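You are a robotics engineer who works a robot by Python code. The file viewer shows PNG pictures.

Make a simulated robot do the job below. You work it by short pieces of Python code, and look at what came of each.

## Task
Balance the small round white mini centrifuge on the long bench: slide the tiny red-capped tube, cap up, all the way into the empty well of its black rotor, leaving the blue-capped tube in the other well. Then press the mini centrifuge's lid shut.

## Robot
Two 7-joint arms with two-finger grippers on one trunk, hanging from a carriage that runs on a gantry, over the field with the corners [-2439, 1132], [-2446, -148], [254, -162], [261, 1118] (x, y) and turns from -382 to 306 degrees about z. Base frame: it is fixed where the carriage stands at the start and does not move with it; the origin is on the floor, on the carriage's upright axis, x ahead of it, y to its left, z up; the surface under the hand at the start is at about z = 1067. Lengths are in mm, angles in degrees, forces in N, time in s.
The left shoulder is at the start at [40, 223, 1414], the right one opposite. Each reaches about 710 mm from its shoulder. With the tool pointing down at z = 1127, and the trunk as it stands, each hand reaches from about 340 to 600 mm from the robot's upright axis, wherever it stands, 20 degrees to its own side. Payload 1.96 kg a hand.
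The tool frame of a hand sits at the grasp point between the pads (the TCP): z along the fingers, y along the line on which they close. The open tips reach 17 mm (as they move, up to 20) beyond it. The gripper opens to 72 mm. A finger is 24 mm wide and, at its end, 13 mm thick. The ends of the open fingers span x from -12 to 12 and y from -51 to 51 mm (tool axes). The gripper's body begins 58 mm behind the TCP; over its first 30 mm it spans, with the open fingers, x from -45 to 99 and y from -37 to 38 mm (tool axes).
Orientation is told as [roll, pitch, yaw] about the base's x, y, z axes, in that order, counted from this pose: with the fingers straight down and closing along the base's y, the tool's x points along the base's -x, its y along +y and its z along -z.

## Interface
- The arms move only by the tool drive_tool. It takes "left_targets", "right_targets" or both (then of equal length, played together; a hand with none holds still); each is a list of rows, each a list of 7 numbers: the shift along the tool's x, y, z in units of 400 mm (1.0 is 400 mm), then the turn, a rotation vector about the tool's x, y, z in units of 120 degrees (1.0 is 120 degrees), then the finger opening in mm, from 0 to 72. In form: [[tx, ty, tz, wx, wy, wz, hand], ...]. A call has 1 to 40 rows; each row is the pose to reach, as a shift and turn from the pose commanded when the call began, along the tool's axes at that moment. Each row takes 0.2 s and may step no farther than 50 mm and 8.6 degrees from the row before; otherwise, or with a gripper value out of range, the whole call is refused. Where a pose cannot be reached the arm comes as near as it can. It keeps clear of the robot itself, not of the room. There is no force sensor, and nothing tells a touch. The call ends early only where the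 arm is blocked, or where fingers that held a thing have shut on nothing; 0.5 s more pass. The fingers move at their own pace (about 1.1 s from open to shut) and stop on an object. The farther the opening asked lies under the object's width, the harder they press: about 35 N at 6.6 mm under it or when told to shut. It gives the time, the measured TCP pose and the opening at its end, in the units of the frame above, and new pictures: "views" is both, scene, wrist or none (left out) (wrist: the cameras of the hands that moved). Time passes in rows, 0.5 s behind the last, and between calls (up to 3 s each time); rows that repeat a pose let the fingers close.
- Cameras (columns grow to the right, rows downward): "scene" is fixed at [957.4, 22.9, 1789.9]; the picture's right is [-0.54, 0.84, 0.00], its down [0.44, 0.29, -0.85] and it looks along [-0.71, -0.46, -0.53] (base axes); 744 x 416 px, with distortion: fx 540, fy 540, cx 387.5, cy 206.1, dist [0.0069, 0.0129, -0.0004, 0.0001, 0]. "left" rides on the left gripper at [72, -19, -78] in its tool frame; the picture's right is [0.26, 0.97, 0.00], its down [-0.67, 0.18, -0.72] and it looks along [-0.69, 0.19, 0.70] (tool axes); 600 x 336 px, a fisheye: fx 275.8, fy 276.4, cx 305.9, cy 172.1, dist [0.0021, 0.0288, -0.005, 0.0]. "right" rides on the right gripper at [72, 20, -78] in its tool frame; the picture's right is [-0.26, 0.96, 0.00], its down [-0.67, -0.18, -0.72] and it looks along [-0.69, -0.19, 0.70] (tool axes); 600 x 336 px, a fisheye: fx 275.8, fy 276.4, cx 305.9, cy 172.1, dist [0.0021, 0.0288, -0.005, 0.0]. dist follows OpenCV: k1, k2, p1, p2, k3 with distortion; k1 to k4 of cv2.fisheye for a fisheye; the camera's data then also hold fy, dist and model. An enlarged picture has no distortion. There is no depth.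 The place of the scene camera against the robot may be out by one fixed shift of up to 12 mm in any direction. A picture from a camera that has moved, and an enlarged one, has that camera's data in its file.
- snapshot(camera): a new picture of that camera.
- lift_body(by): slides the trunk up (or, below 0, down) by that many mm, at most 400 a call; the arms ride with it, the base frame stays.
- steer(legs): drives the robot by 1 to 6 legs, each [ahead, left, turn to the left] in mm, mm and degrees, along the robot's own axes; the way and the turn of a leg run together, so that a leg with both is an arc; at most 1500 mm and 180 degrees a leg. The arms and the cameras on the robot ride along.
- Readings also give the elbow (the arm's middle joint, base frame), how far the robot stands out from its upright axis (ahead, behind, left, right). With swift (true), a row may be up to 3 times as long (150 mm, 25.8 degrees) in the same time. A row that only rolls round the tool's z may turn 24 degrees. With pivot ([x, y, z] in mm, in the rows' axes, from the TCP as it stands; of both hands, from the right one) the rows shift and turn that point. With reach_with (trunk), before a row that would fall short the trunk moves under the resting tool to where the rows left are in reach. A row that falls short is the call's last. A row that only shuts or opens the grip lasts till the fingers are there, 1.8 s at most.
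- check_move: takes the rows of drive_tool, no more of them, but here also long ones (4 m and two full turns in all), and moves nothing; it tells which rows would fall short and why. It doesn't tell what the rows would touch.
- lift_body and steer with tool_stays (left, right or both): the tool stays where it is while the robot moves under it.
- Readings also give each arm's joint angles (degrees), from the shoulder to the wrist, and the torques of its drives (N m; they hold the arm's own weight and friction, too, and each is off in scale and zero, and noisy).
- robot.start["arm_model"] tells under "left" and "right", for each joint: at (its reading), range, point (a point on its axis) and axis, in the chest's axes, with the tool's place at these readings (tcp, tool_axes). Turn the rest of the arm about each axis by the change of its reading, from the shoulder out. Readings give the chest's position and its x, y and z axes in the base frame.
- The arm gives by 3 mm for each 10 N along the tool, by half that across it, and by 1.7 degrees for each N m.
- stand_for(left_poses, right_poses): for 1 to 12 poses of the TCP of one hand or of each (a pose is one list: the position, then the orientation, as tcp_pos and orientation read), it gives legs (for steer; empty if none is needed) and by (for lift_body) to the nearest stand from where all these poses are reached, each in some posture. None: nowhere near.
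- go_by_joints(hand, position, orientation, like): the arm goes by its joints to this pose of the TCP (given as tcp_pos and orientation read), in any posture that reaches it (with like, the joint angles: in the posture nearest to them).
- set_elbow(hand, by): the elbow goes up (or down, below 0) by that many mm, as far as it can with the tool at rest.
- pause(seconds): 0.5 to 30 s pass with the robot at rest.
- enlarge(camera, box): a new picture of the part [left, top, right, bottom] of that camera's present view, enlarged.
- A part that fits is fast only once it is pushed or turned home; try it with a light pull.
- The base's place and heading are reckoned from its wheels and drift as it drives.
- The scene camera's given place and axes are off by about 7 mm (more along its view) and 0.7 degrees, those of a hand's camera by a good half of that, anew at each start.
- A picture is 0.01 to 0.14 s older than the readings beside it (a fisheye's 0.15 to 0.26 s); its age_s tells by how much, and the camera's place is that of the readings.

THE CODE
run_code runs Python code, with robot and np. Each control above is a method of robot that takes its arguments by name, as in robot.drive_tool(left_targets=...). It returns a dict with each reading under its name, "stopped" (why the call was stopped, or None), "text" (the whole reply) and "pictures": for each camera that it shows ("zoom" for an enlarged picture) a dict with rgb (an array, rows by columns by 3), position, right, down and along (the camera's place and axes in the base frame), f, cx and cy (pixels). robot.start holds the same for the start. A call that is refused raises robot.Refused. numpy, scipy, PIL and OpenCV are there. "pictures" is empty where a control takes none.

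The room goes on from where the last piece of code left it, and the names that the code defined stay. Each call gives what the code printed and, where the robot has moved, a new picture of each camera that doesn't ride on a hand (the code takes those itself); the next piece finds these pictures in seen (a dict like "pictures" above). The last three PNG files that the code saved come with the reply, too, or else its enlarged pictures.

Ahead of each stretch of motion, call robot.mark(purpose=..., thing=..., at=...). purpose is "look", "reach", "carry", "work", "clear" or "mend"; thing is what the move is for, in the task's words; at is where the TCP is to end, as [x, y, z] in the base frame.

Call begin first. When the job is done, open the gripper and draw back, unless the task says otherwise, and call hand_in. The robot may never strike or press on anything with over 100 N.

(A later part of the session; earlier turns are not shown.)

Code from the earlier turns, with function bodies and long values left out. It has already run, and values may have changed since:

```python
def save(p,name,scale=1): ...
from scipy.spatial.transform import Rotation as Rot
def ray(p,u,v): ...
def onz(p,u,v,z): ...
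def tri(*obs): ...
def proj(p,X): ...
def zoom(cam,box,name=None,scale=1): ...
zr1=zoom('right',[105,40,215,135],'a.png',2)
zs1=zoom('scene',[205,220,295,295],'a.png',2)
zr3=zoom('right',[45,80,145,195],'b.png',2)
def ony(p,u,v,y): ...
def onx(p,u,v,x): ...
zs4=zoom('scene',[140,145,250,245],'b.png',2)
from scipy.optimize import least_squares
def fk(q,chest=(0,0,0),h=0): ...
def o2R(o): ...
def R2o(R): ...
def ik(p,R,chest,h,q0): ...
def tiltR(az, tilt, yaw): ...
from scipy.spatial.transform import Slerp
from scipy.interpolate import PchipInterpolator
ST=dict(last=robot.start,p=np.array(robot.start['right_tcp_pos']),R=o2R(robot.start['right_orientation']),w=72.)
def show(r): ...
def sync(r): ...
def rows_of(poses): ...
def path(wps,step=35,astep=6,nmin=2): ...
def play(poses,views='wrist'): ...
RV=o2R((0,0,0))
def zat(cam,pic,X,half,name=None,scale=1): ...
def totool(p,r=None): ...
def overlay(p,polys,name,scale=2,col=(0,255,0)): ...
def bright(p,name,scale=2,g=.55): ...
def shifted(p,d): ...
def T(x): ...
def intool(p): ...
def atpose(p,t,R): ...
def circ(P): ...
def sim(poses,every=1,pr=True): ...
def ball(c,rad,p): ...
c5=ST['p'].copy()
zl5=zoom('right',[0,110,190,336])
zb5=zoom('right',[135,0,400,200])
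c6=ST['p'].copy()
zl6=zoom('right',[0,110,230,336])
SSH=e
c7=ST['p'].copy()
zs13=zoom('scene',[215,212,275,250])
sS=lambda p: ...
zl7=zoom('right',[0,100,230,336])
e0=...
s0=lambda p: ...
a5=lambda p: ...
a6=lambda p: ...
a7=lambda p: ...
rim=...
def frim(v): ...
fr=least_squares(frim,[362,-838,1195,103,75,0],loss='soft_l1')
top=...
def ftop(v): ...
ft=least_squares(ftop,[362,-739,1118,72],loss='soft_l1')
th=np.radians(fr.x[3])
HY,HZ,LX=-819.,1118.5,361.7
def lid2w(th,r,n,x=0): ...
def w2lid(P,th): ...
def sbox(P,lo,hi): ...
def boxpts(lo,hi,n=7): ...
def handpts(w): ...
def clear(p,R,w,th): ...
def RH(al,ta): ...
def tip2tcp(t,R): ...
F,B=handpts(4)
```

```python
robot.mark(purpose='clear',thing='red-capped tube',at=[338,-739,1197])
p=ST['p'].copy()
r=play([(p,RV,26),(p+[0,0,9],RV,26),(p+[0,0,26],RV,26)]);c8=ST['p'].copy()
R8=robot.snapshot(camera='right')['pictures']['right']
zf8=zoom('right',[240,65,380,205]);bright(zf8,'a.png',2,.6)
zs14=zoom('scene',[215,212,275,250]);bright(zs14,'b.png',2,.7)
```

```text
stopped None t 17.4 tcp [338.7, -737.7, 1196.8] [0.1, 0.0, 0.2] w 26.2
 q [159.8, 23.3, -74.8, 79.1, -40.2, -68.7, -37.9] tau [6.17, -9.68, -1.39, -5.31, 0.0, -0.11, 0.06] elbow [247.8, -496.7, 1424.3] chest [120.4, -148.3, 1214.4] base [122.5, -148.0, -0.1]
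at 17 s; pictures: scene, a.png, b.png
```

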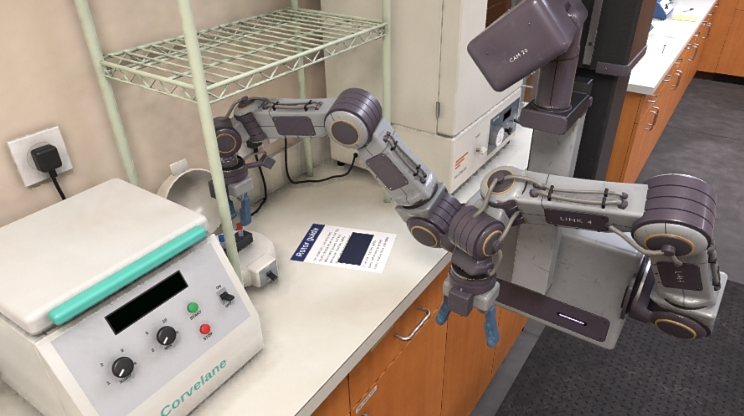

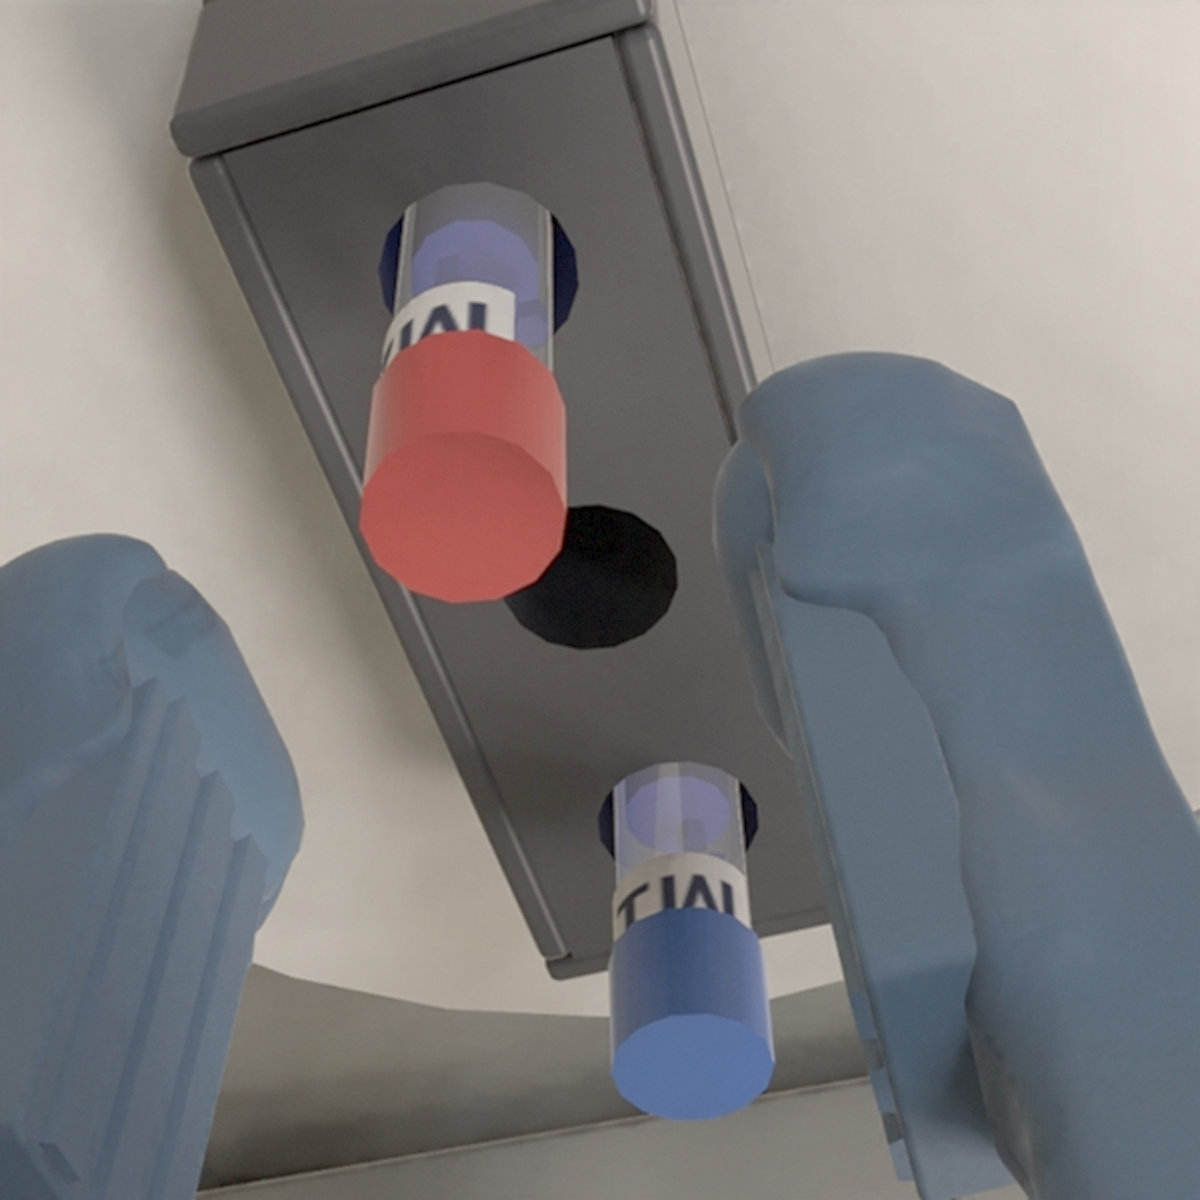

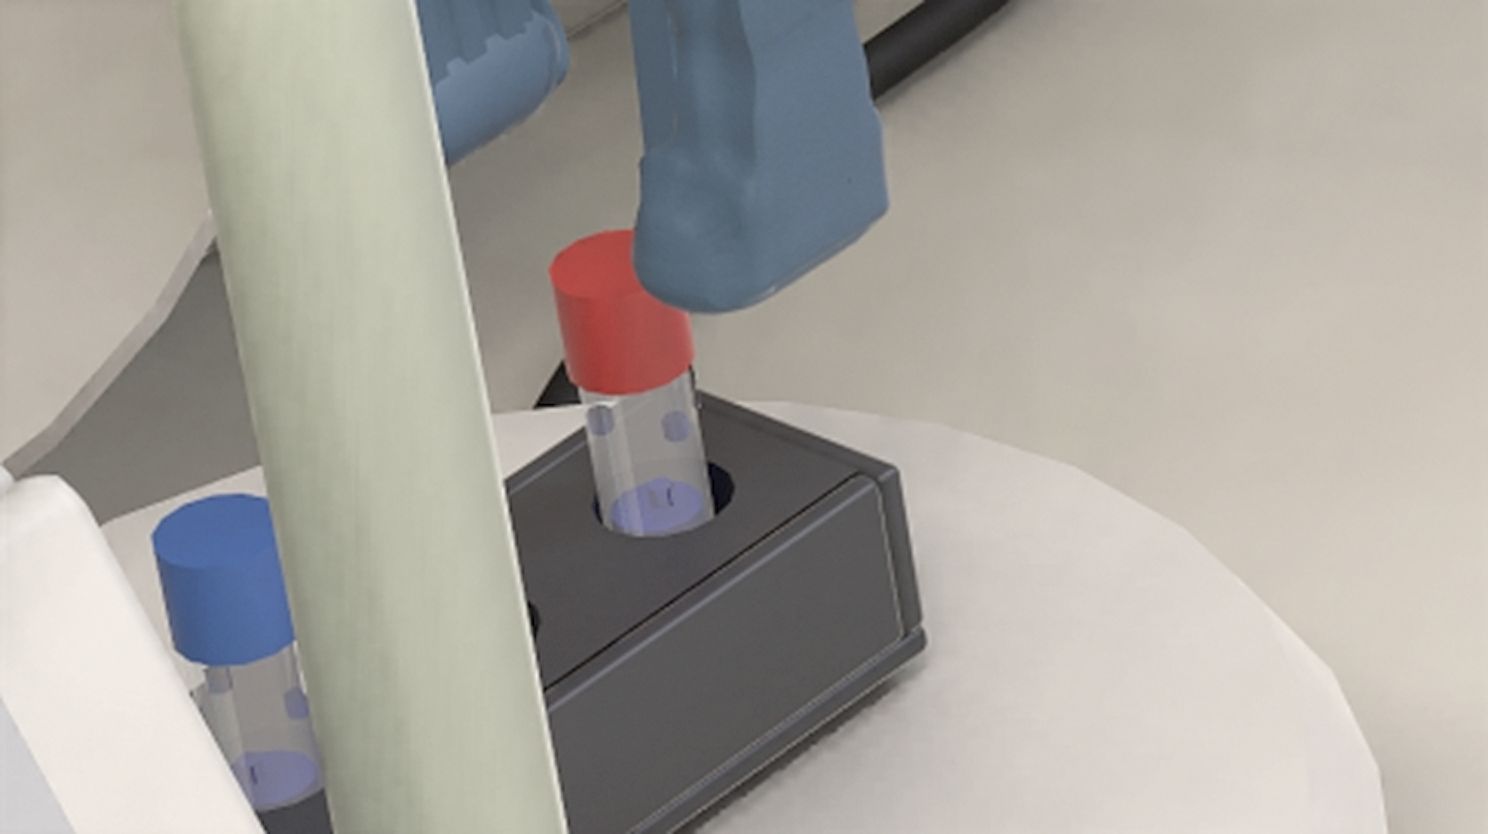

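```python
a8=lambda p: atpose(p,c8,RV)
print('red',tri((a8(zf8),464/2,518/2),(sS(zs14),613/2,264/2)),'blue',tri((a8(zf8),693/2,1067/2),(sS(zs14),217/2,530/2)))
RA=RH(35,56)
sl=Slerp([0,1],Rot.from_matrix([RV,RA]))
def wp(t,R,w=4): return (tip2tcp(t,R),R,w)
wps=[wp((346,-757,1202),sl(.3).as_matrix()),wp((352,-785,1237),sl(.6).as_matrix()),wp((356,-820,1282),sl(.85).as_matrix()),wp((359,-858,1312),RA),wp((361,-886,1308),RH(35,54)),wp((363,-895,1296),RH(35,47)),wp((364,-893,1286.5),RH(35,42))]
pa=path(wps,step=25,astep=7)
sim(pa)
for p,R,w in pa: print(clear(p,R,w,100))
print(robot.check_move(right_targets=rows_of(pa))['text'])
```

```text
red (array([ 336.4, -741.1, 1168.7]), [0.3, 0.3]) blue (array([ 387.3, -739.1, 1168.9]), [0.4, 0.4])
0 [ 338.5 -740.8 1198.1] [161.3  23.4 -75.3  80.  -39.5 -66.7 -36.6] 0.0 el [ 239.7 -499.3 1428.6] shelf 76 post 152
1 [ 339.5 -743.9 1200.9] [163.8  22.8 -76.   82.1 -38.4 -63.1 -34.3] 0.0 el [ 230.5 -497.2 1433. ] shelf 73 post 156
2 [ 340.6 -747.8 1205. ] [166.4  22.2 -76.6  84.3 -37.3 -59.1 -31.7] 0.0 el [ 220.3 -494.5 1437.5] shelf 72 post 160
3 [ 341.6 -752.2 1209.8] [168.9  21.4 -77.3  86.6 -36.1 -54.8 -29.1] 0.0 el [ 210.5 -491.6 1441.6] shelf 70 post 164
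4 [ 342.6 -757.  1215.2] [169.5  20.6 -79.7  88.1 -39.3 -49.7 -24.1] 0.0 el [ 207.4 -488.5 1443.8] shelf 70 post 167
5 [ 343.5 -762.4 1221.9] [169.5  19.8 -82.3  89.4 -42.6 -44.3 -19. ] 0.0 el [ 206.4 -485.3 1445.6] shelf 68 post 171
6 [ 344.3 -768.5 1230. ] [169.5  19.  -84.5  90.6 -44.9 -39.1 -14.4] 0.0 el [ 205.7 -481.9 1447.4] shelf 67 post 175
7 [ 345.1 -775.3 1239.2] [169.5  18.1 -86.3  91.7 -46.3 -34.  -10.1] 0.0 el [ 205.2 -478.5 1449.1] shelf 66 post 179
8 [ 346.  -782.8 1249.1] [169.5  17.3 -87.5  92.8 -46.8 -28.9  -5.9] 0.0 el [ 204.8 -475.2 1450.7] shelf 66 post 182
9 [ 346.8 -791.  1260.7] [169.5  16.5 -88.4  93.4 -46.8 -24.2  -1.6] 0.0 el [ 204.7 -471.9 1452.1] shelf 65 post 186
10 [ 347.7 -800.4 1273.9] [169.5  15.9 -88.9  93.6 -46.  -19.8   2.9] 0.0 el [ 204.7 -469.2 1453.2] shelf 63 post 190
11 [ 348.8 -811.8 1287.4] [169.5  15.6 -88.8  93.2 -44.4 -15.7   7.6] 0.0 el [ 204.8 -468.1 1453.7] shelf 60 post 196
12 [ 350.2 -827.  1304.2] [169.5  16.1 -88.3  91.  -42.1 -12.5  13. ] 0.0 el [ 204.9 -470.  1452.9] shelf 57 post 202
13 [ 351.9 -846.7 1317.2] [169.5  17.7 -87.1  88.  -38.4  -9.3  18.1] 0.0 el [ 204.9 -476.8 1449.9] shelf 56 post 210
14 [ 353.5 -871.7 1315.3] [169.5  23.6 -86.4  79.5 -38.1 -12.1  20.9] 0.0 el [ 203.  -500.9 1438. ] shelf 59 post 225
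15 [ 355.5 -886.2 1307.2] [169.5  29.4 -86.3  70.1 -40.3 -18.9  26.3] 0.0 el [ 200.4 -523.4 1423.8] shelf 65 post 237
16 [ 356.7 -887.6 1298.1] [169.5  32.7 -86.4  64.9 -43.1 -24.1  31.3] 0.0 el [ 198.7 -535.2 1415. ] shelf 71 post 240
17 [ 357.1 -886.4 1293.8] [169.5  33.9 -86.5  63.1 -44.6 -26.2  33.6] 0.0 el [ 198.  -539.4 1411.6] shelf 72 post 241
{'F': (89.2, 68.2), 'B': (78.1, 62.8), 'wall': 142, 'post': 96, 'tubes': 9.7}
{'F': (85.7, 66.2), 'B': (73.3, 59.3), 'wall': 137, 'post': 100, 'tubes': 11.6}
{'F': (81.9, 64.1), 'B': (68.9, 55.8), 'wall': 133, 'post': 106, 'tubes': 15.1}
{'F': (78.8, 61.6), 'B': (65.5, 52.5), 'wall': 128, 'post': 112, 'tubes': 19.6}
{'F': (76.3, 57.0), 'B': (62.6, 49.6), 'wall': 124, 'post': 118, 'tubes': 24.9}
{'F': (74.0, 52.1), 'B': (60.0, 47.0), 'wall': 120, 'post': 125, 'tubes': 32.0}
{'F': (69.8, 46.9), 'B': (58.5, 44.5), 'wall': 116, 'post': 132, 'tubes': 41.6}
{'F': (63.5, 41.3), 'B': (59.2, 42.2), 'wall': 112, 'post': 140, 'tubes': 53.0}
{'F': (55.1, 35.2), 'B': (62.3, 45.7), 'wall': 108, 'post': 146, 'tubes': 65.8}
{'F': (44.2, 28.8), 'B': (63.2, 45.9), 'wall': 104, 'post': 150, 'tubes': 81.1}
{'F': (34.5, 21.5), 'B': (66.2, 48.4), 'wall': 98, 'post': 148, 'tubes': 87.2}
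{'F': (25.6, 12.6), 'B': (69.5, 52.2), 'wall': 86, 'post': 143, 'tubes': 86.0}
{'F': (15.7, 9.6), 'B': (70.8, 54.2), 'wall': 71, 'post': 138, 'tubes': 90.4}
{'F': (7.4, 25.1), 'B': (70.2, 47.3), 'wall': 52, 'post': 139, 'tubes': 95.1}
{'F': (11.2, 27.0), 'B': (57.2, 37.7), 'wall': 27, 'post': 152, 'tubes': 98.3}
{'F': (13.2, 20.3), 'B': (44.9, 35.6), 'wall': 12, 'post': 160, 'tubes': 102.2}
{'F': (8.0, 10.7), 'B': (40.3, 32.3), 'wall': 11, 'post': 160, 'tubes': 101.7}
{'F': (4.5, 5.7), 'B': (39.2, 30.4), 'wall': 13, 'post': 159, 'tubes': 101.0}
every row is in reach
at 17 s; pictures: scene
```

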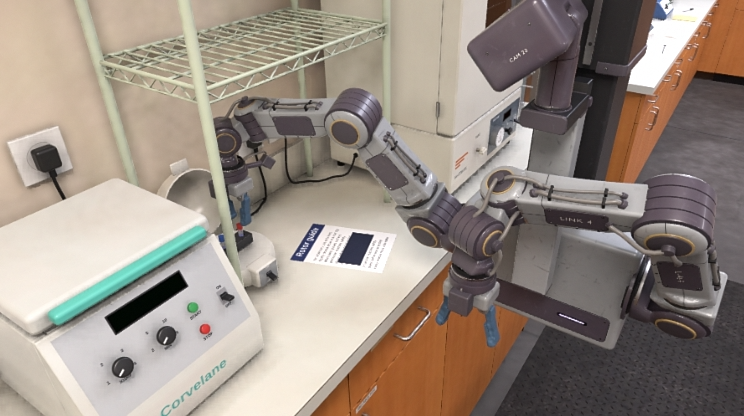

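```python
RA=RH(33,64)
sl=Slerp([0,1],Rot.from_matrix([RV,RA]))
wps=[wp((346,-757,1199),sl(.3).as_matrix()),wp((352,-783,1233),sl(.6).as_matrix()),wp((356,-816,1282),sl(.86).as_matrix()),wp((359,-856,1315),RA),wp((361,-883,1310),RH(34,58)),wp((363,-892,1297),RH(35,49)),wp((364,-892,1286.5),RH(35,43))]
pa=path(wps,step=22,astep=7.5)
sim(pa)
for p,R,w in pa: print(clear(p,R,w,100))
print(robot.check_move(right_targets=rows_of(pa))['text'])
```

```text
0 [ 338.5 -740.9 1197.7] [161.2  23.1 -75.6  80.5 -39.5 -66.  -36.8] 0.0 el [ 240.1 -498.1 1429.2] shelf 76 post 152
1 [ 339.5 -744.2 1200. ] [163.6  22.  -76.6  83.5 -38.5 -61.1 -34.8] 0.0 el [ 231.5 -494.  1434.5] shelf 74 post 156
2 [ 340.7 -748.4 1203.7] [166.1  20.8 -77.6  86.7 -37.3 -55.5 -32.6] 0.0 el [ 221.9 -489.2 1440. ] shelf 73 post 160
3 [ 341.7 -752.9 1208.2] [168.4  19.6 -78.5  89.9 -36.1 -49.9 -30.3] 0.0 el [ 212.6 -484.2 1444.8] shelf 72 post 163
4 [ 342.7 -757.9 1213.5] [169.5  18.4 -80.3  92.6 -37.4 -43.7 -26.7] 0.0 el [ 207.9 -479.2 1448.2] shelf 72 post 167
5 [ 343.6 -763.4 1220.8] [169.5  17.1 -82.8  94.8 -40.  -37.2 -22.3] 0.0 el [ 207.2 -474.  1450.7] shelf 72 post 170
6 [ 344.5 -769.6 1229.7] [169.5  15.9 -84.7  96.9 -41.6 -30.9 -18.2] 0.0 el [ 206.7 -468.9 1453. ] shelf 73 post 173
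7 [ 345.5 -776.5 1239.7] [169.5  14.7 -86.1  98.8 -42.3 -24.8 -14.3] 0.0 el [ 206.4 -464.  1455. ] shelf 73 post 176
8 [ 346.4 -784.  1251.4] [169.5  13.6 -87.  100.3 -42.2 -18.9 -10.2] 0.0 el [ 206.3 -459.3 1456.8] shelf 73 post 179
9 [ 347.4 -792.5 1265.8] [169.5  12.5 -87.4 101.2 -41.4 -13.4  -5.6] 0.0 el [ 206.4 -454.8 1458.4] shelf 72 post 182
10 [ 348.5 -802.5 1280.9] [169.5  11.8 -87.1 101.5 -39.6  -8.2  -0.8] 0.0 el [ 206.7 -451.5 1459.4] shelf 71 post 186
11 [ 349.8 -815.1 1296.2] [169.5  11.8 -86.4 100.4 -37.2  -4.2   4. ] 0.0 el [ 207.  -451.7 1459.3] shelf 69 post 191
12 [ 351.3 -832.  1313.3] [169.5  13.  -85.4  97.1 -34.3  -2.    8.9] 0.0 el [ 207.2 -456.6 1457.6] shelf 64 post 196
13 [ 352.8 -851.4 1319.3] [169.4  15.9 -84.2  92.9 -31.7  -0.9  12.9] 0.0 el [ 207.1 -469.2 1452.8] shelf 63 post 204
14 [ 354.2 -873.6 1315.6] [169.5  22.4 -84.8  82.6 -34.2  -8.   17.2] 0.0 el [ 204.3 -495.9 1440.5] shelf 62 post 220
15 [ 355.7 -883.5 1306.7] [169.5  27.9 -85.7  73.3 -38.6 -16.5  23.9] 0.0 el [ 201.4 -517.4 1427.8] shelf 65 post 233
16 [ 356.7 -885.1 1298.1] [169.5  31.3 -86.2  67.7 -41.9 -22.2  29.4] 0.0 el [ 199.5 -530.  1419. ] shelf 69 post 239
17 [ 357.1 -885.3 1293.7] [169.5  32.9 -86.3  65.1 -43.6 -24.8  32. ] 0.0 el [ 198.6 -535.8 1414.5] shelf 72 post 240
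{'F': (89.3, 68.3), 'B': (78.3, 63.0), 'wall': 142, 'post': 96, 'tubes': 9.1}
{'F': (86.1, 66.6), 'B': (74.0, 60.0), 'wall': 138, 'post': 100, 'tubes': 10.4}
{'F': (82.9, 64.8), 'B': (70.3, 57.2), 'wall': 134, 'post': 106, 'tubes': 13.5}
{'F': (80.4, 60.3), 'B': (67.9, 54.9), 'wall': 130, 'post': 111, 'tubes': 17.6}
{'F': (78.7, 55.5), 'B': (66.0, 53.0), 'wall': 127, 'post': 117, 'tubes': 22.6}
{'F': (76.2, 50.6), 'B': (64.9, 51.6), 'wall': 124, 'post': 123, 'tubes': 30.8}
{'F': (71.1, 45.5), 'B': (65.2, 50.5), 'wall': 122, 'post': 130, 'tubes': 41.5}
{'F': (63.3, 40.0), 'B': (67.7, 49.6), 'wall': 119, 'post': 137, 'tubes': 54.1}
{'F': (52.5, 34.2), 'B': (70.6, 52.4), 'wall': 115, 'post': 143, 'tubes': 69.2}
{'F': (41.7, 28.1), 'B': (73.0, 53.2), 'wall': 106, 'post': 146, 'tubes': 77.3}
{'F': (33.8, 20.8), 'B': (76.6, 55.4), 'wall': 96, 'post': 142, 'tubes': 73.9}
{'F': (24.2, 14.5), 'B': (76.9, 56.8), 'wall': 83, 'post': 137, 'tubes': 74.7}
{'F': (16.3, 21.0), 'B': (76.2, 53.2), 'wall': 66, 'post': 137, 'tubes': 82.7}
{'F': (9.1, 29.8), 'B': (70.1, 41.7), 'wall': 47, 'post': 140, 'tubes': 86.1}
{'F': (13.1, 28.6), 'B': (54.4, 34.7), 'wall': 25, 'post': 152, 'tubes': 94.2}
{'F': (11.1, 19.7), 'B': (45.5, 32.9), 'wall': 15, 'post': 158, 'tubes': 98.5}
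{'F': (6.1, 10.3), 'B': (41.7, 30.6), 'wall': 14, 'post': 158, 'tubes': 99.0}
{'F': (3.5, 5.5), 'B': (39.3, 29.1), 'wall': 14, 'post': 158, 'tubes': 98.9}
every row is in reach
at 17 s; pictures: scene
```

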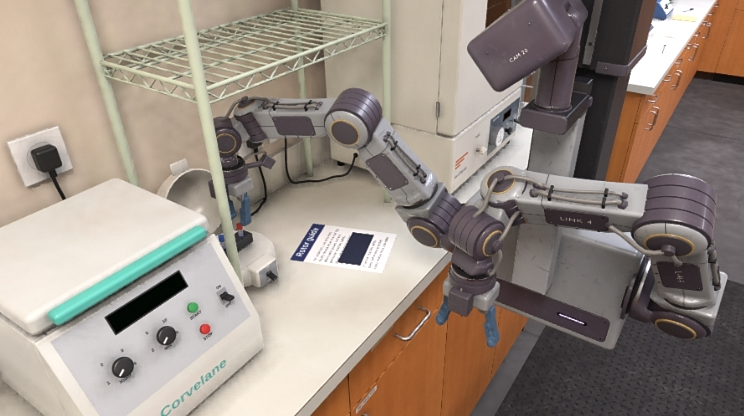

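```python
robot.mark(purpose='reach',thing="mini centrifuge's lid",at=[float(v) for v in pa[-1][0]])
r=play(pa);c9=ST['p'].copy();Rc9=ST['R'].copy();print(c9,R2o(Rc9))
R9=robot.snapshot(camera='right')['pictures']['right'];bright(R9,'a.png',2,.8)
zs15=zoom('scene',[130,110,290,260]);bright(zs15,'b.png',2,.9)
zs16=zoom('scene',[150,135,220,185]);bright(zs16,'c.png',2,.9)
```

```text
stopped None t 21.6 tcp [356.0, -883.6, 1294.7] [34.7, -43.1, -90.1] w 4.9
 q [160.6, 34.3, -96.9, 59.8, -58.4, -16.8, 44.5] tau [4.46, -11.88, -1.46, -5.22, 0.32, 0.7, 0.09] elbow [223.7, -540.3, 1402.2] chest [120.4, -148.3, 1214.0] base [122.5, -148.0, -0.1]
[ 357.1 -885.3 1293.7] [ 35. -43. -90.]
at 22 s; pictures: scene, a.png, b.png, c.png
```

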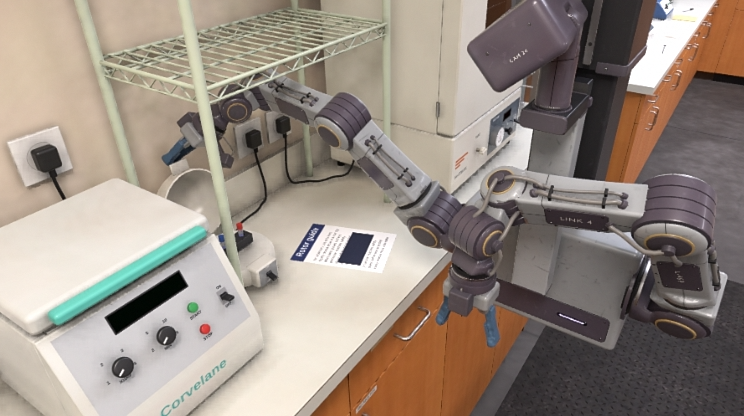

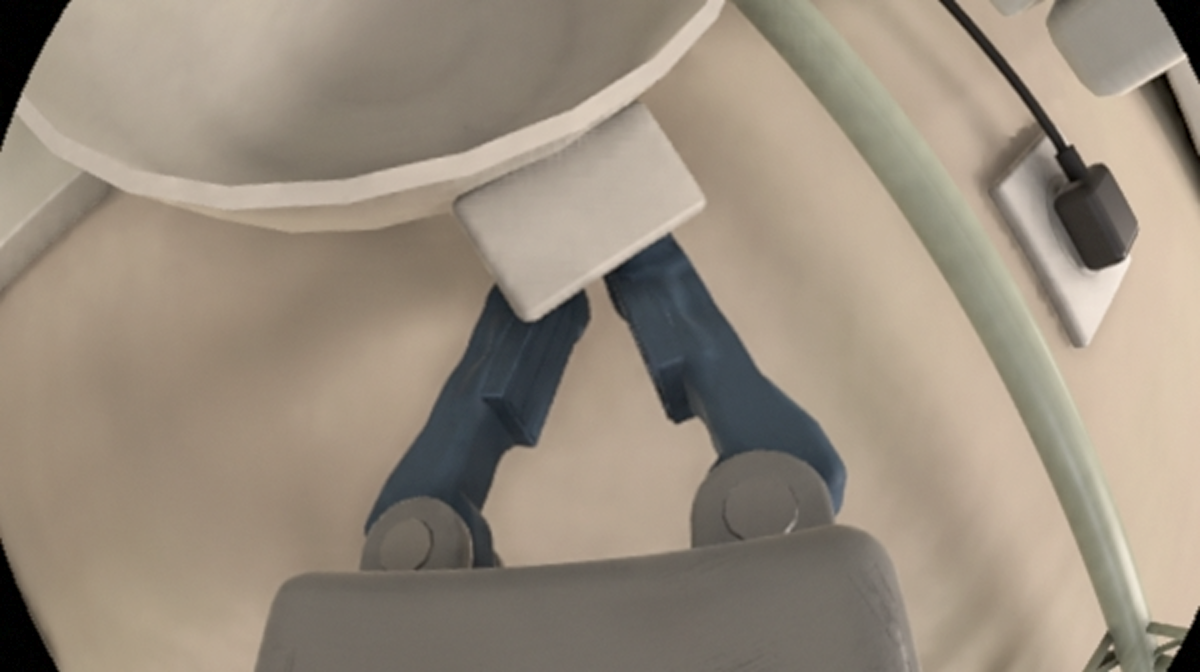

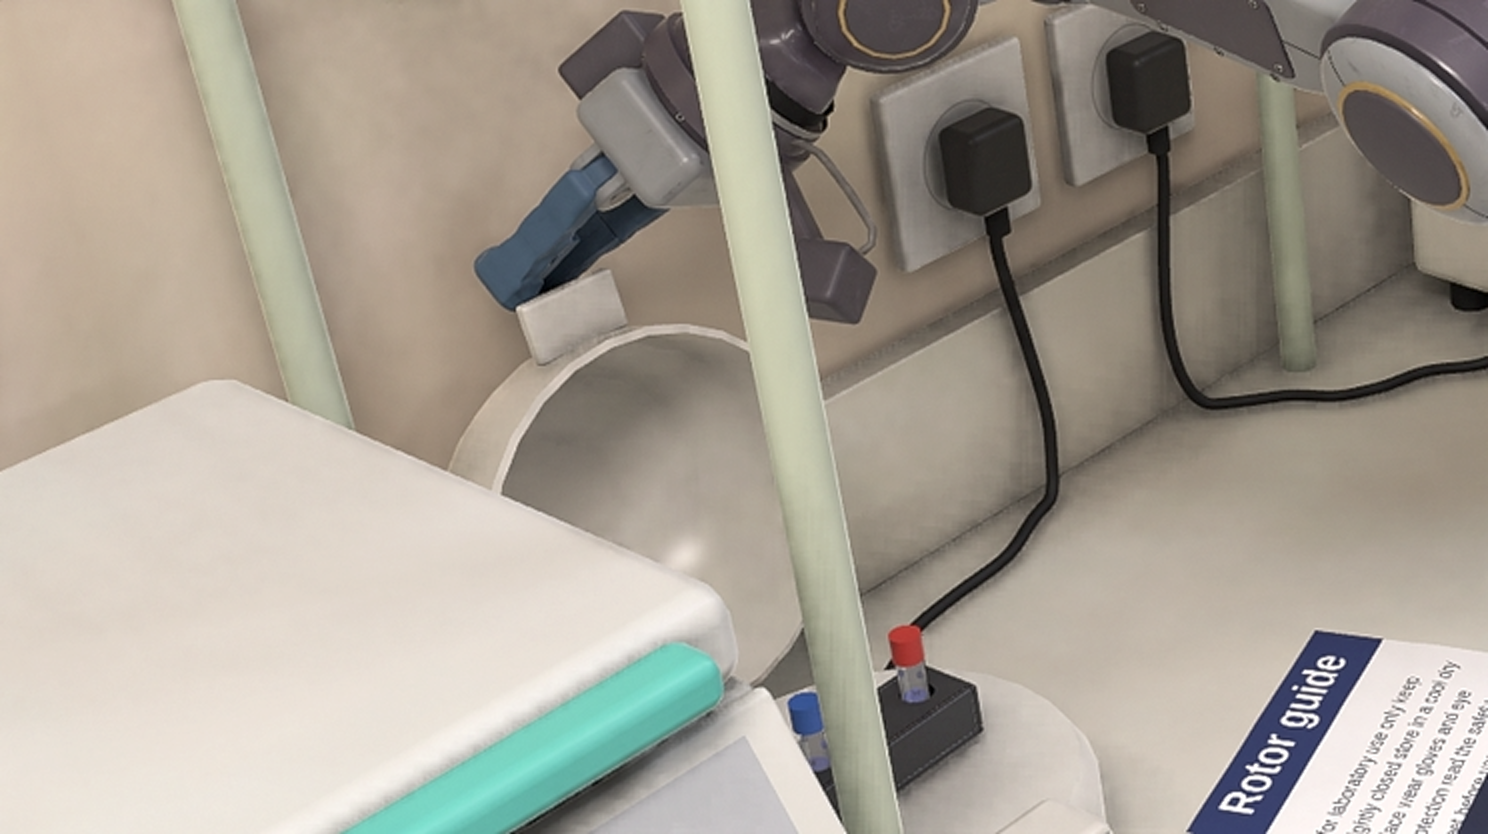

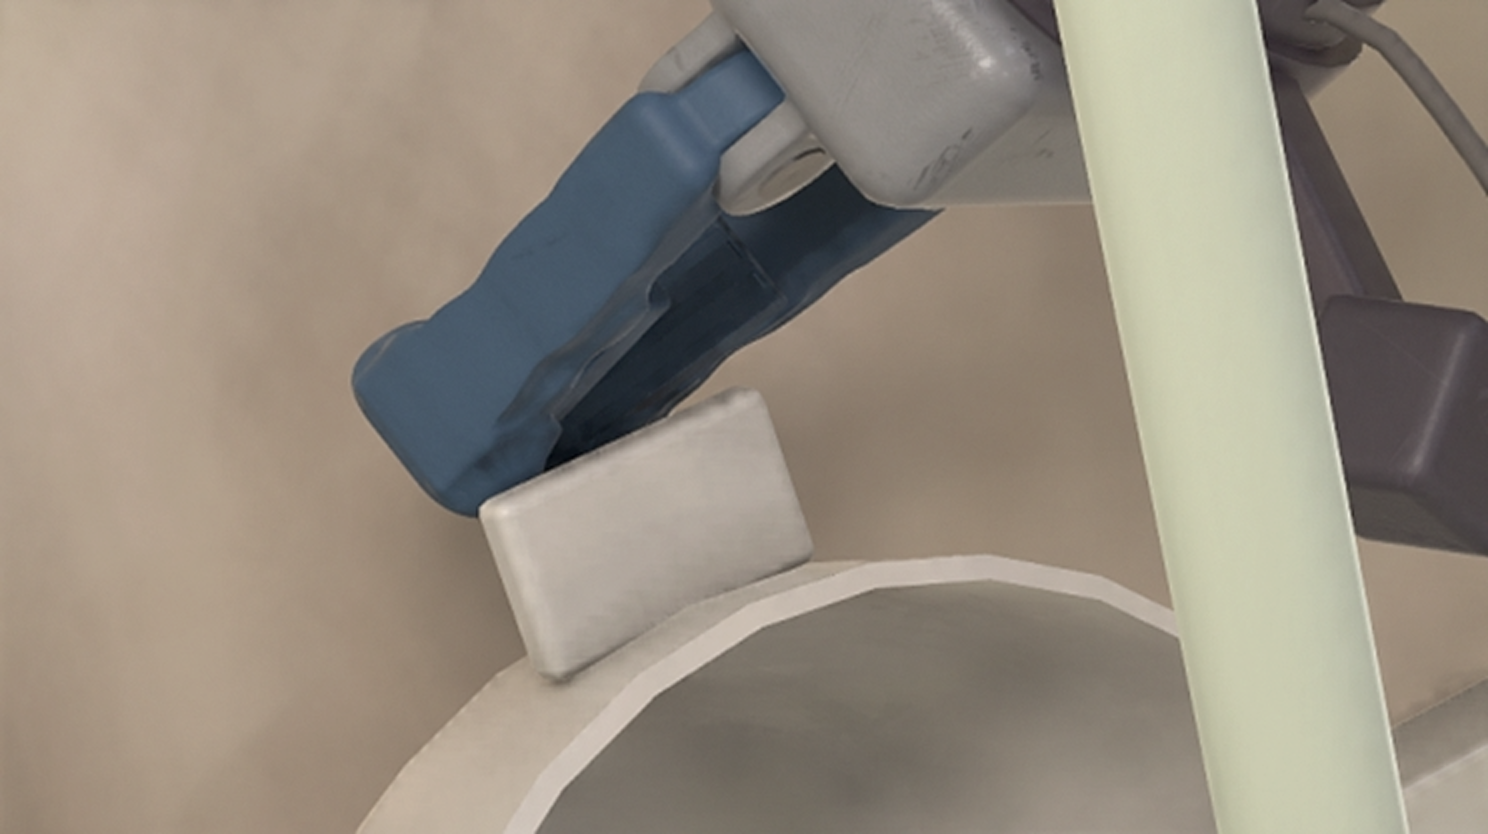

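```python
a9=atpose(R9,c9,Rc9)
print(proj(a9,(342.6,-862.5,1290.2))*2,'obs 527,318',proj(a9,(380.4,-862.9,1290))*2,'obs 703,202')
def ff(d): return np.r_[proj(a9,np.array((342.6,-862.5,1290.2))+d)*2-(527,318),proj(a9,np.array((380.4,-862.9,1290))+d)*2-(703,202)]
print('tab offset',least_squares(ff,[0,0,0]).x)
Fp,_=handpts(4.9)
def cl2(p,R,th):
    L=w2lid(Fp@R.T+p,th)
    q=np.c_[np.hypot(L[:,0],L[:,1]-80)-77+25,L[:,2]-68+25]
    return sbox(L,(-19.5,150,-20),(19.5,177,18.5)).min(),(np.linalg.norm(np.maximum(q,0),axis=1)+np.minimum(q.max(1),0)-25).min()
AL=PchipInterpolator([0,30,60,100],[8,14,24,35]);TA=PchipInterpolator([0,25,50,75,100],[15,28,43,49,43])
def arc(th):
    t=max(th,0);R=RH(float(AL(t)),float(TA(t)))
    f=lambda v: np.array(cl2(tip2tcp(lid2w(th,v[0],v[1],3),R),R,th))-(0,2.5)
    v=least_squares(f,[175,38],diff_step=1e-3).x
    return tip2tcp(lid2w(th,v[0],v[1],3),R),R,v
ths=[99,95,89,82,75,68,61,54,47,40,33,26,20,14,9,5,2,0]
ARC=[]
for th in ths:
    p,R,v=arc(th);ARC.append((p,R,4));print(th,v,clear(p,R,4.9,th))
sim(ARC)
print(robot.check_move(right_targets=rows_of(ARC))['text'])
```

```text
[528.1 334.7] obs 527,318 [709.9 212.5] obs 703,202
tab offset [ 1.7 -2.6 -2.6]
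99 [175.7  38. ] {'F': (-0.7, 2.8), 'B': (40.7, 27.5), 'wall': 22, 'post': 151, 'tubes': 95.4}
95 [175.3  39.1] {'F': (-0.0, 2.5), 'B': (40.4, 29.5), 'wall': 33, 'post': 142, 'tubes': 94.0}
89 [175.1  37.7] {'F': (-0.0, 2.5), 'B': (42.1, 33.8), 'wall': 52, 'post': 127, 'tubes': 94.3}
82 [174.7  36.2] {'F': (0.0, 2.5), 'B': (44.3, 39.8), 'wall': 76, 'post': 110, 'tubes': 95.8}
75 [174.1  34.8] {'F': (0.0, 2.5), 'B': (46.6, 46.4), 'wall': 99, 'post': 94, 'tubes': 101.4}
68 [173.3  33.6] {'F': (0.0, 2.5), 'B': (48.5, 51.4), 'wall': 122, 'post': 82, 'tubes': 111.0}
61 [172.1  32.6] {'F': (0.0, 2.5), 'B': (49.7, 59.8), 'wall': 143, 'post': 74, 'tubes': 101.4}
54 [170.4  31.6] {'F': (0.0, 2.5), 'B': (50.6, 66.0), 'wall': 163, 'post': 70, 'tubes': 90.4}
47 [169.   30.6] {'F': (0.0, 2.5), 'B': (51.9, 63.5), 'wall': 182, 'post': 67, 'tubes': 79.4}
40 [170.1  31.6] {'F': (0.0, 2.5), 'B': (56.7, 62.5), 'wall': 199, 'post': 64, 'tubes': 73.6}
33 [171.1  32.1] {'F': (0.0, 2.5), 'B': (61.1, 59.9), 'wall': 215, 'post': 61, 'tubes': 70.6}
26 [171.8  32. ] {'F': (0.0, 2.5), 'B': (64.2, 55.2), 'wall': 228, 'post': 59, 'tubes': 65.2}
20 [172.1  31.5] {'F': (-0.0, 2.5), 'B': (65.8, 49.9), 'wall': 235, 'post': 57, 'tubes': 62.3}
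14 [172.   30.8] {'F': (0.0, 2.5), 'B': (66.9, 43.6), 'wall': 241, 'post': 56, 'tubes': 63.0}
9 [172.   29.5] {'F': (-0.0, 2.5), 'B': (66.7, 37.2), 'wall': 244, 'post': 54, 'tubes': 66.3}
5 [171.9  28.9] {'F': (-0.0, 2.5), 'B': (67.0, 32.3), 'wall': 245, 'post': 53, 'tubes': 69.8}
2 [171.7  27.6] {'F': (0.0, 2.5), 'B': (65.9, 27.6), 'wall': 245, 'post': 53, 'tubes': 71.8}
0 [171.6  27.4] {'F': (0.0, 2.5), 'B': (65.7, 25.2), 'wall': 245, 'post': 53, 'tubes': 68.7}
0 [ 357.9 -877.2 1293.2] [159.3  32.  -97.4  64.  -58.4 -14.5  43.4] 0.0 el [ 229.5 -532.4 1408.4] shelf 62 post 222
1 [ 358.  -866.2 1296.8] [157.   27.6 -98.4  70.3 -58.1 -11.5  41.7] 0.0 el [ 241.3 -516.4 1416.4] shelf 58 post 215
2 [ 358.3 -846.2 1301.2] [154.   21.1 -99.8  79.2 -57.7  -8.2  39.7] 0.0 el [ 257.8 -490.7 1425.6] shelf 52 post 205
3 [ 358.6 -822.8 1303.4] [ 151.    14.5 -101.    88.   -57.4   -6.    38.2] 0.0 el [ 274.3 -462.7 1431.3] shelf 49 post 185
4 [ 359.  -799.6 1302.6] [ 148.4    8.5 -101.9   95.3  -57.1   -5.2   37.7] 0.0 el [ 288.  -436.7 1433.1] shelf 48 post 167
5 [ 359.4 -777.2 1299. ] [ 146.2    3.3 -102.7  101.1  -57.    -6.    38.1] 0.0 el [ 298.8 -413.5 1432.2] shelf 48 post 151
6 [ 359.8 -756.1 1292.4] [ 144.3   -1.  -103.1  105.7  -57.1   -8.    39.3] 0.0 el [ 307.1 -393.7 1429.7] shelf 57 post 138
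7 [ 360.2 -736.6 1282.9] [ 142.5   -4.8 -103.3  109.4  -57.1  -10.5   40.8] 0.0 el [ 314.4 -376.6 1425.6] shelf 69 post 125
8 [ 360.7 -718.7 1271.4] [ 140.6   -8.  -103.2  112.4  -57.1  -13.3   42.8] 0.0 el [ 321.2 -362.  1420.4] shelf 81 post 115
9 [ 361.2 -702.  1261.1] [ 139.8  -10.  -102.7  113.5  -57.9  -17.8   45.5] 0.0 el [ 324.1 -352.7 1417.5] shelf 87 post 107
10 [ 361.6 -686.6 1248.4] [ 139.4  -10.9 -101.7  114.   -59.2  -22.4   48.2] 0.0 el [ 325.6 -348.6 1415.9] shelf 91 post 101
11 [ 362.  -673.  1232.9] [ 139.   -11.2 -100.3  114.8  -60.4  -25.5   50.4] 0.0 el [ 327.5 -347.3 1414.1] shelf 97 post 97
12 [ 362.3 -663.1 1217.6] [138.2 -11.2 -98.9 115.9 -61.1 -27.1  51.7] 0.0 el [ 330.7 -347.4 1411.5] shelf 102 post 94
13 [ 362.5 -655.1 1201. ] [137.4 -10.7 -97.4 116.9 -61.7 -27.9  52.7] 0.0 el [ 334.4 -350.1 1408.5] shelf 108 post 92
14 [ 362.7 -649.8 1185.7] [136.5  -9.8 -95.9 117.6 -62.  -28.1  53.3] 0.0 el [ 338.1 -354.2 1405.5] shelf 113 post 91
15 [ 362.9 -646.8 1173.6] [135.8  -8.8 -94.6 117.8 -62.3 -28.1  53.7] 0.0 el [ 341.  -359.  1403.1] shelf 118 post 90
16 [ 363.  -645.1 1163.5] [135.1  -7.8 -93.6 118.  -62.4 -27.8  53.9] 0.0 el [ 343.6 -363.5 1400.8] shelf 122 post 89
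17 [ 363.  -644.4 1157.4] [134.8  -7.1 -92.9 118.  -62.5 -27.6  54.1] 0.0 el [ 345.1 -366.8 1399.5] shelf 125 post 89
every row is in reach
at 22 s; pictures: scene
```

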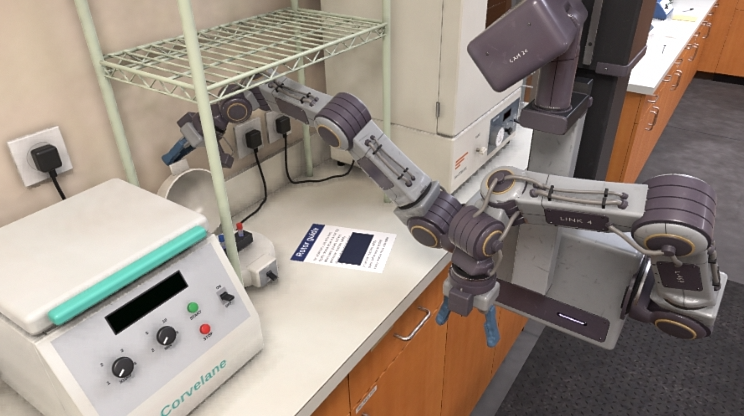

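```python
AL=PchipInterpolator([0,30,60,80,100],[8,16,28,34,35]);TA=PchipInterpolator([0,25,50,72,86,100],[16,31,48,56,54,44])
ARC=[]
for th in ths:
    p,R,v=arc(th);p=p-np.array([0,0,1.0])*min(1,th/60);ARC.append((p,R,4));print(th,v,clear(p,R,4.9,th), 'body vs swept lid',min(clear(p,R,4.9,t)['B'][0] for t in range(0,th+1,5)))
sim(ARC)
print(robot.check_move(right_targets=rows_of(ARC))['text'])
```

```text
99 [175.4  40.8] {'F': (-0.6, 1.6), 'B': (37.7, 24.7), 'wall': 19, 'post': 153, 'tubes': 91.7} body vs swept lid -2.6
95 [175.3  41. ] {'F': (-0.5, 1.5), 'B': (37.6, 24.9), 'wall': 31, 'post': 145, 'tubes': 86.3} body vs swept lid -2.6
89 [175.4  39.3] {'F': (-0.7, 1.5), 'B': (39.3, 26.8), 'wall': 51, 'post': 132, 'tubes': 81.5} body vs swept lid -1.6
82 [175.4  37.8] {'F': (-0.6, 1.5), 'B': (41.4, 32.0), 'wall': 74, 'post': 117, 'tubes': 81.2} body vs swept lid 0.0
75 [175.2  36. ] {'F': (-0.6, 1.5), 'B': (43.7, 38.3), 'wall': 98, 'post': 103, 'tubes': 84.8} body vs swept lid 7.3
68 [174.5  34.6] {'F': (-0.6, 1.6), 'B': (46.0, 45.4), 'wall': 121, 'post': 90, 'tubes': 94.4} body vs swept lid 17.5
61 [173.5  33.2] {'F': (-0.5, 1.6), 'B': (47.7, 52.2), 'wall': 143, 'post': 80, 'tubes': 101.7} body vs swept lid 32.2
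54 [171.9  32.1] {'F': (-0.6, 1.8), 'B': (49.0, 62.2), 'wall': 163, 'post': 76, 'tubes': 90.4} body vs swept lid 45.1
47 [169.8  30.9] {'F': (-0.5, 1.9), 'B': (50.0, 63.4), 'wall': 182, 'post': 71, 'tubes': 78.7} body vs swept lid 51.8
40 [170.   31.4] {'F': (-0.5, 2.1), 'B': (54.1, 62.0), 'wall': 199, 'post': 68, 'tubes': 71.8} body vs swept lid 54.1
33 [171.1  32.2] {'F': (-0.5, 2.2), 'B': (59.1, 60.2), 'wall': 215, 'post': 64, 'tubes': 69.5} body vs swept lid 64.9
26 [171.9  32.3] {'F': (-0.4, 2.3), 'B': (62.9, 56.1), 'wall': 230, 'post': 61, 'tubes': 65.2} body vs swept lid 65.5
20 [172.2  31.8] {'F': (-0.3, 2.4), 'B': (65.0, 51.1), 'wall': 238, 'post': 59, 'tubes': 62.3} body vs swept lid 65.0
14 [172.1  31.1] {'F': (-0.2, 2.4), 'B': (66.4, 44.8), 'wall': 243, 'post': 57, 'tubes': 63.1} body vs swept lid 78.3
9 [172.1  29.7] {'F': (-0.1, 2.5), 'B': (66.4, 38.3), 'wall': 245, 'post': 55, 'tubes': 66.2} body vs swept lid 78.6
5 [171.9  29.1] {'F': (-0.1, 2.5), 'B': (66.8, 33.3), 'wall': 246, 'post': 54, 'tubes': 69.7} body vs swept lid 66.8
2 [171.7  27.9] {'F': (0.1, 2.4), 'B': (66.1, 28.7), 'wall': 246, 'post': 53, 'tubes': 71.7} body vs swept lid 72.1
0 [171.3  28. ] {'F': (0.3, 2.2), 'B': (66.4, 26.5), 'wall': 246, 'post': 52, 'tubes': 70.0} body vs swept lid 66.4
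0 [ 357.8 -879.7 1291.3] [158.6  31.8 -97.5  65.3 -57.8 -12.2  41.9] 0.0 el [ 232.  -531.9 1407.9] shelf 66 post 220
1 [ 357.8 -867.7 1295.1] [156.   26.8 -98.7  73.9 -57.3  -6.3  37.8] 0.0 el [ 245.7 -513.1 1416.9] shelf 65 post 213
2 [ 357.9 -847.4 1299.5] [153.2  20.2 -99.8  84.5 -56.9  -0.   33.2] 0.0 el [ 261.7 -486.9 1425.9] shelf 63 post 206
3 [ 358.  -823.9 1302.1] [ 151.2   14.2 -100.8   93.3  -57.1    3.1   30.4] 0.0 el [ 273.7 -461.5 1432.1] shelf 62 post 189
4 [ 358.1 -800.1 1301.6] [ 149.2    8.4 -101.6  101.   -57.2    4.8   28.9] 0.0 el [ 284.9 -436.4 1434.9] shelf 63 post 172
5 [ 358.5 -777.2 1298. ] [ 146.8    2.8 -102.2  107.5  -56.5    4.6   29.4] 0.0 el [ 296.9 -411.  1433.9] shelf 66 post 155
6 [ 359.  -755.5 1291.6] [ 144.7   -2.1 -102.7  111.9  -56.     1.7   31.6] 0.0 el [ 306.  -388.7 1430.9] shelf 74 post 140
7 [ 359.5 -735.7 1282.5] [ 143.    -6.  -102.9  115.   -55.9   -2.2   34.4] 0.0 el [ 312.7 -370.8 1426.9] shelf 84 post 127
8 [ 360.1 -717.8 1270.6] [ 141.1   -9.4 -102.8  117.5  -55.6   -6.3   37.5] 0.0 el [ 319.5 -355.6 1421.4] shelf 94 post 117
9 [ 360.6 -701.4 1259.5] [ 140.   -11.6 -102.4  118.2  -56.   -11.8   41.1] 0.0 el [ 323.2 -345.3 1417.4] shelf 100 post 109
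10 [ 361.2 -686.1 1247.3] [ 139.4  -12.8 -101.5  118.2  -57.1  -17.4   44.7] 0.0 el [ 325.  -340.1 1415.2] shelf 103 post 103
11 [ 361.6 -672.6 1232.3] [ 139.   -13.1 -100.1  118.4  -58.2  -21.6   47.4] 0.0 el [ 327.  -338.7 1413.3] shelf 107 post 98
12 [ 362.  -662.6 1217.3] [138.3 -13.  -98.7 118.9 -59.  -24.   49.3] 0.0 el [ 330.  -339.4 1410.9] shelf 112 post 95
13 [ 362.4 -654.7 1200.8] [137.5 -12.3 -97.1 119.2 -59.7 -25.7  50.9] 0.0 el [ 333.5 -343.  1408.3] shelf 115 post 93
14 [ 362.6 -649.4 1185.6] [136.7 -11.2 -95.5 119.4 -60.1 -26.5  51.9] 0.0 el [ 337.2 -348.  1405.7] shelf 119 post 91
15 [ 362.8 -646.4 1173.6] [136.   -9.9 -94.1 119.3 -60.5 -26.9  52.7] 0.0 el [ 340.1 -353.7 1403.6] shelf 122 post 90
16 [ 362.9 -644.9 1163.7] [135.5  -8.8 -93.  119.1 -60.7 -27.   53.2] 0.0 el [ 342.6 -358.9 1401.6] shelf 125 post 90
17 [ 363.  -644.4 1158. ] [135.2  -7.9 -92.3 118.8 -60.9 -27.2  53.5] 0.0 el [ 343.9 -362.9 1400.6] shelf 127 post 89
every row is in reach
at 22 s; pictures: scene
```

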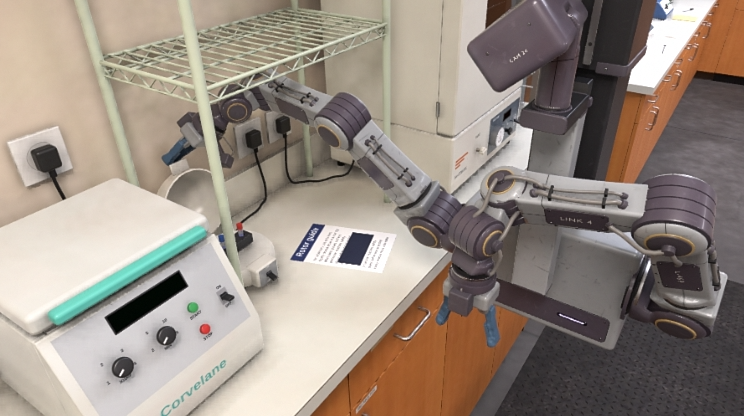

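```python
robot.mark(purpose='work',thing="mini centrifuge's lid",at=[363,-644,1155])
r=play(ARC[:10]);c10=ST['p'].copy();Rc10=ST['R'].copy();print(c10,R2o(Rc10))
R10=robot.snapshot(camera='right')['pictures']['right'];bright(R10,'a.png',2,.8)
zs17=zoom('scene',[190,160,330,295]);bright(zs17,'b.png',2,1.)
```

```text
stopped None t 24.1 tcp [360.3, -700.4, 1260.6] [19.7, -42.1, -90.0] w 4.0
 q [139.3, -11.9, -103.2, 118.4, -56.9, -11.7, 41.3] tau [6.62, -3.33, -4.51, -4.59, 0.42, 0.54, 0.08] elbow [326.4, -344.0, 1415.4] chest [120.4, -148.3, 1214.4] base [122.5, -148.0, -0.1]
[ 360.6 -701.4 1259.5] [ 19.8 -41.9 -90. ]
at 24 s; pictures: scene, a.png, b.png
```

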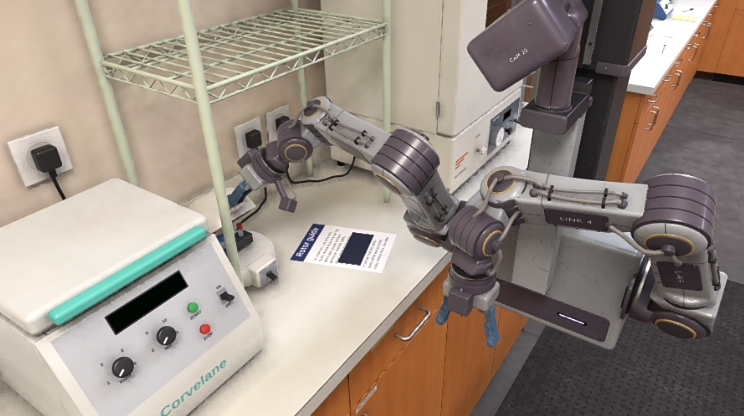

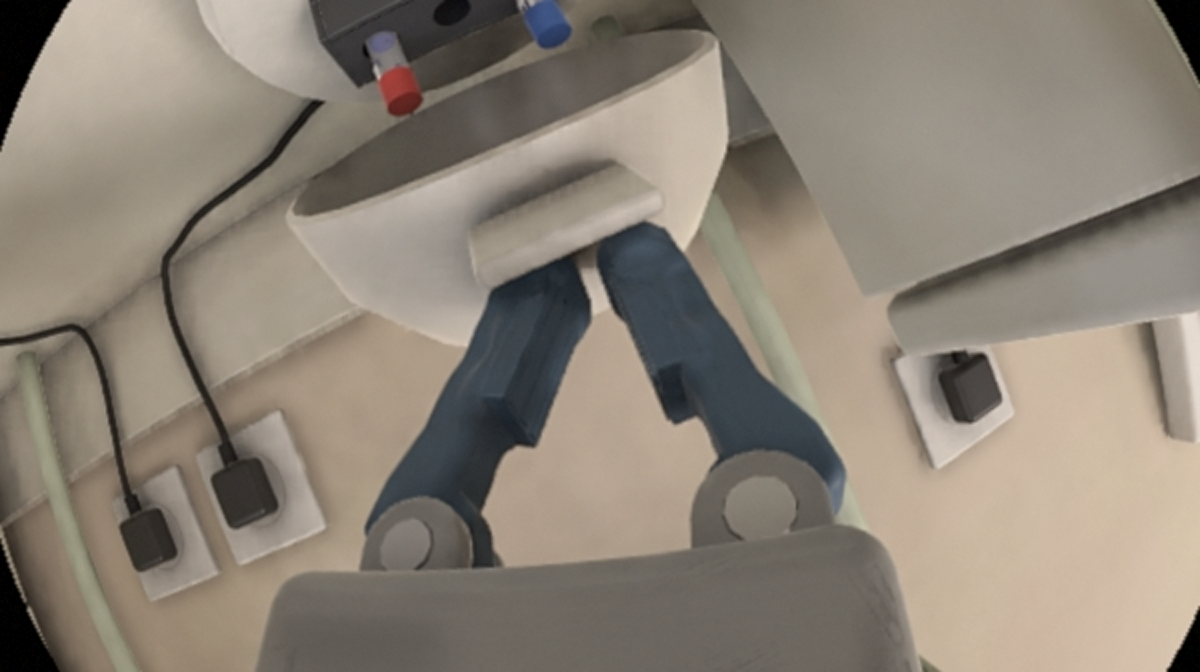

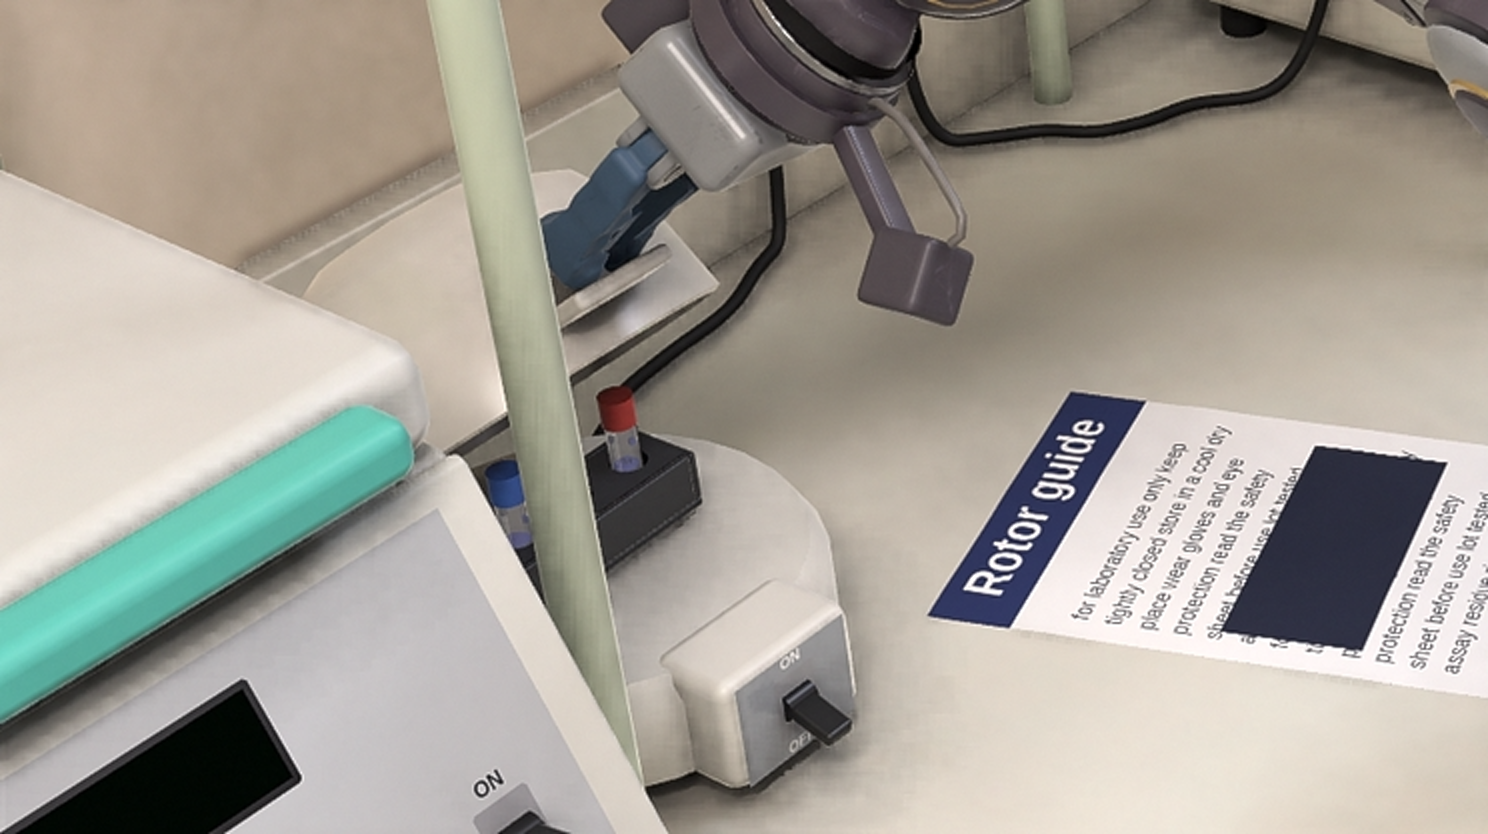

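```python
def lidpolys(th):
    P=[[lid2w(th,80+77*np.sin(a),1,77*np.cos(a)) for a in np.linspace(0,2*np.pi,60)]]
    for n in(13,18.5): P.append([lid2w(th,r_,n,x) for r_,x in[(154,-19.5),(177,-19.5),(177,19.5),(154,19.5)]])
    P.append([np.array([362.6+75.6*np.cos(a),-739.2+75.6*np.sin(a),1118.1]) for a in np.linspace(0,2*np.pi,60)])
    return P
z10=zoom('right',[130,0,390,230])
overlay(atpose(z10,c10,Rc10),lidpolys(40),'a.png')
zs18=zoom('scene',[205,180,295,250])
overlay(sS(zs18),lidpolys(40),'b.png')
```

```text
at 24 s; pictures: a.png, b.png
```

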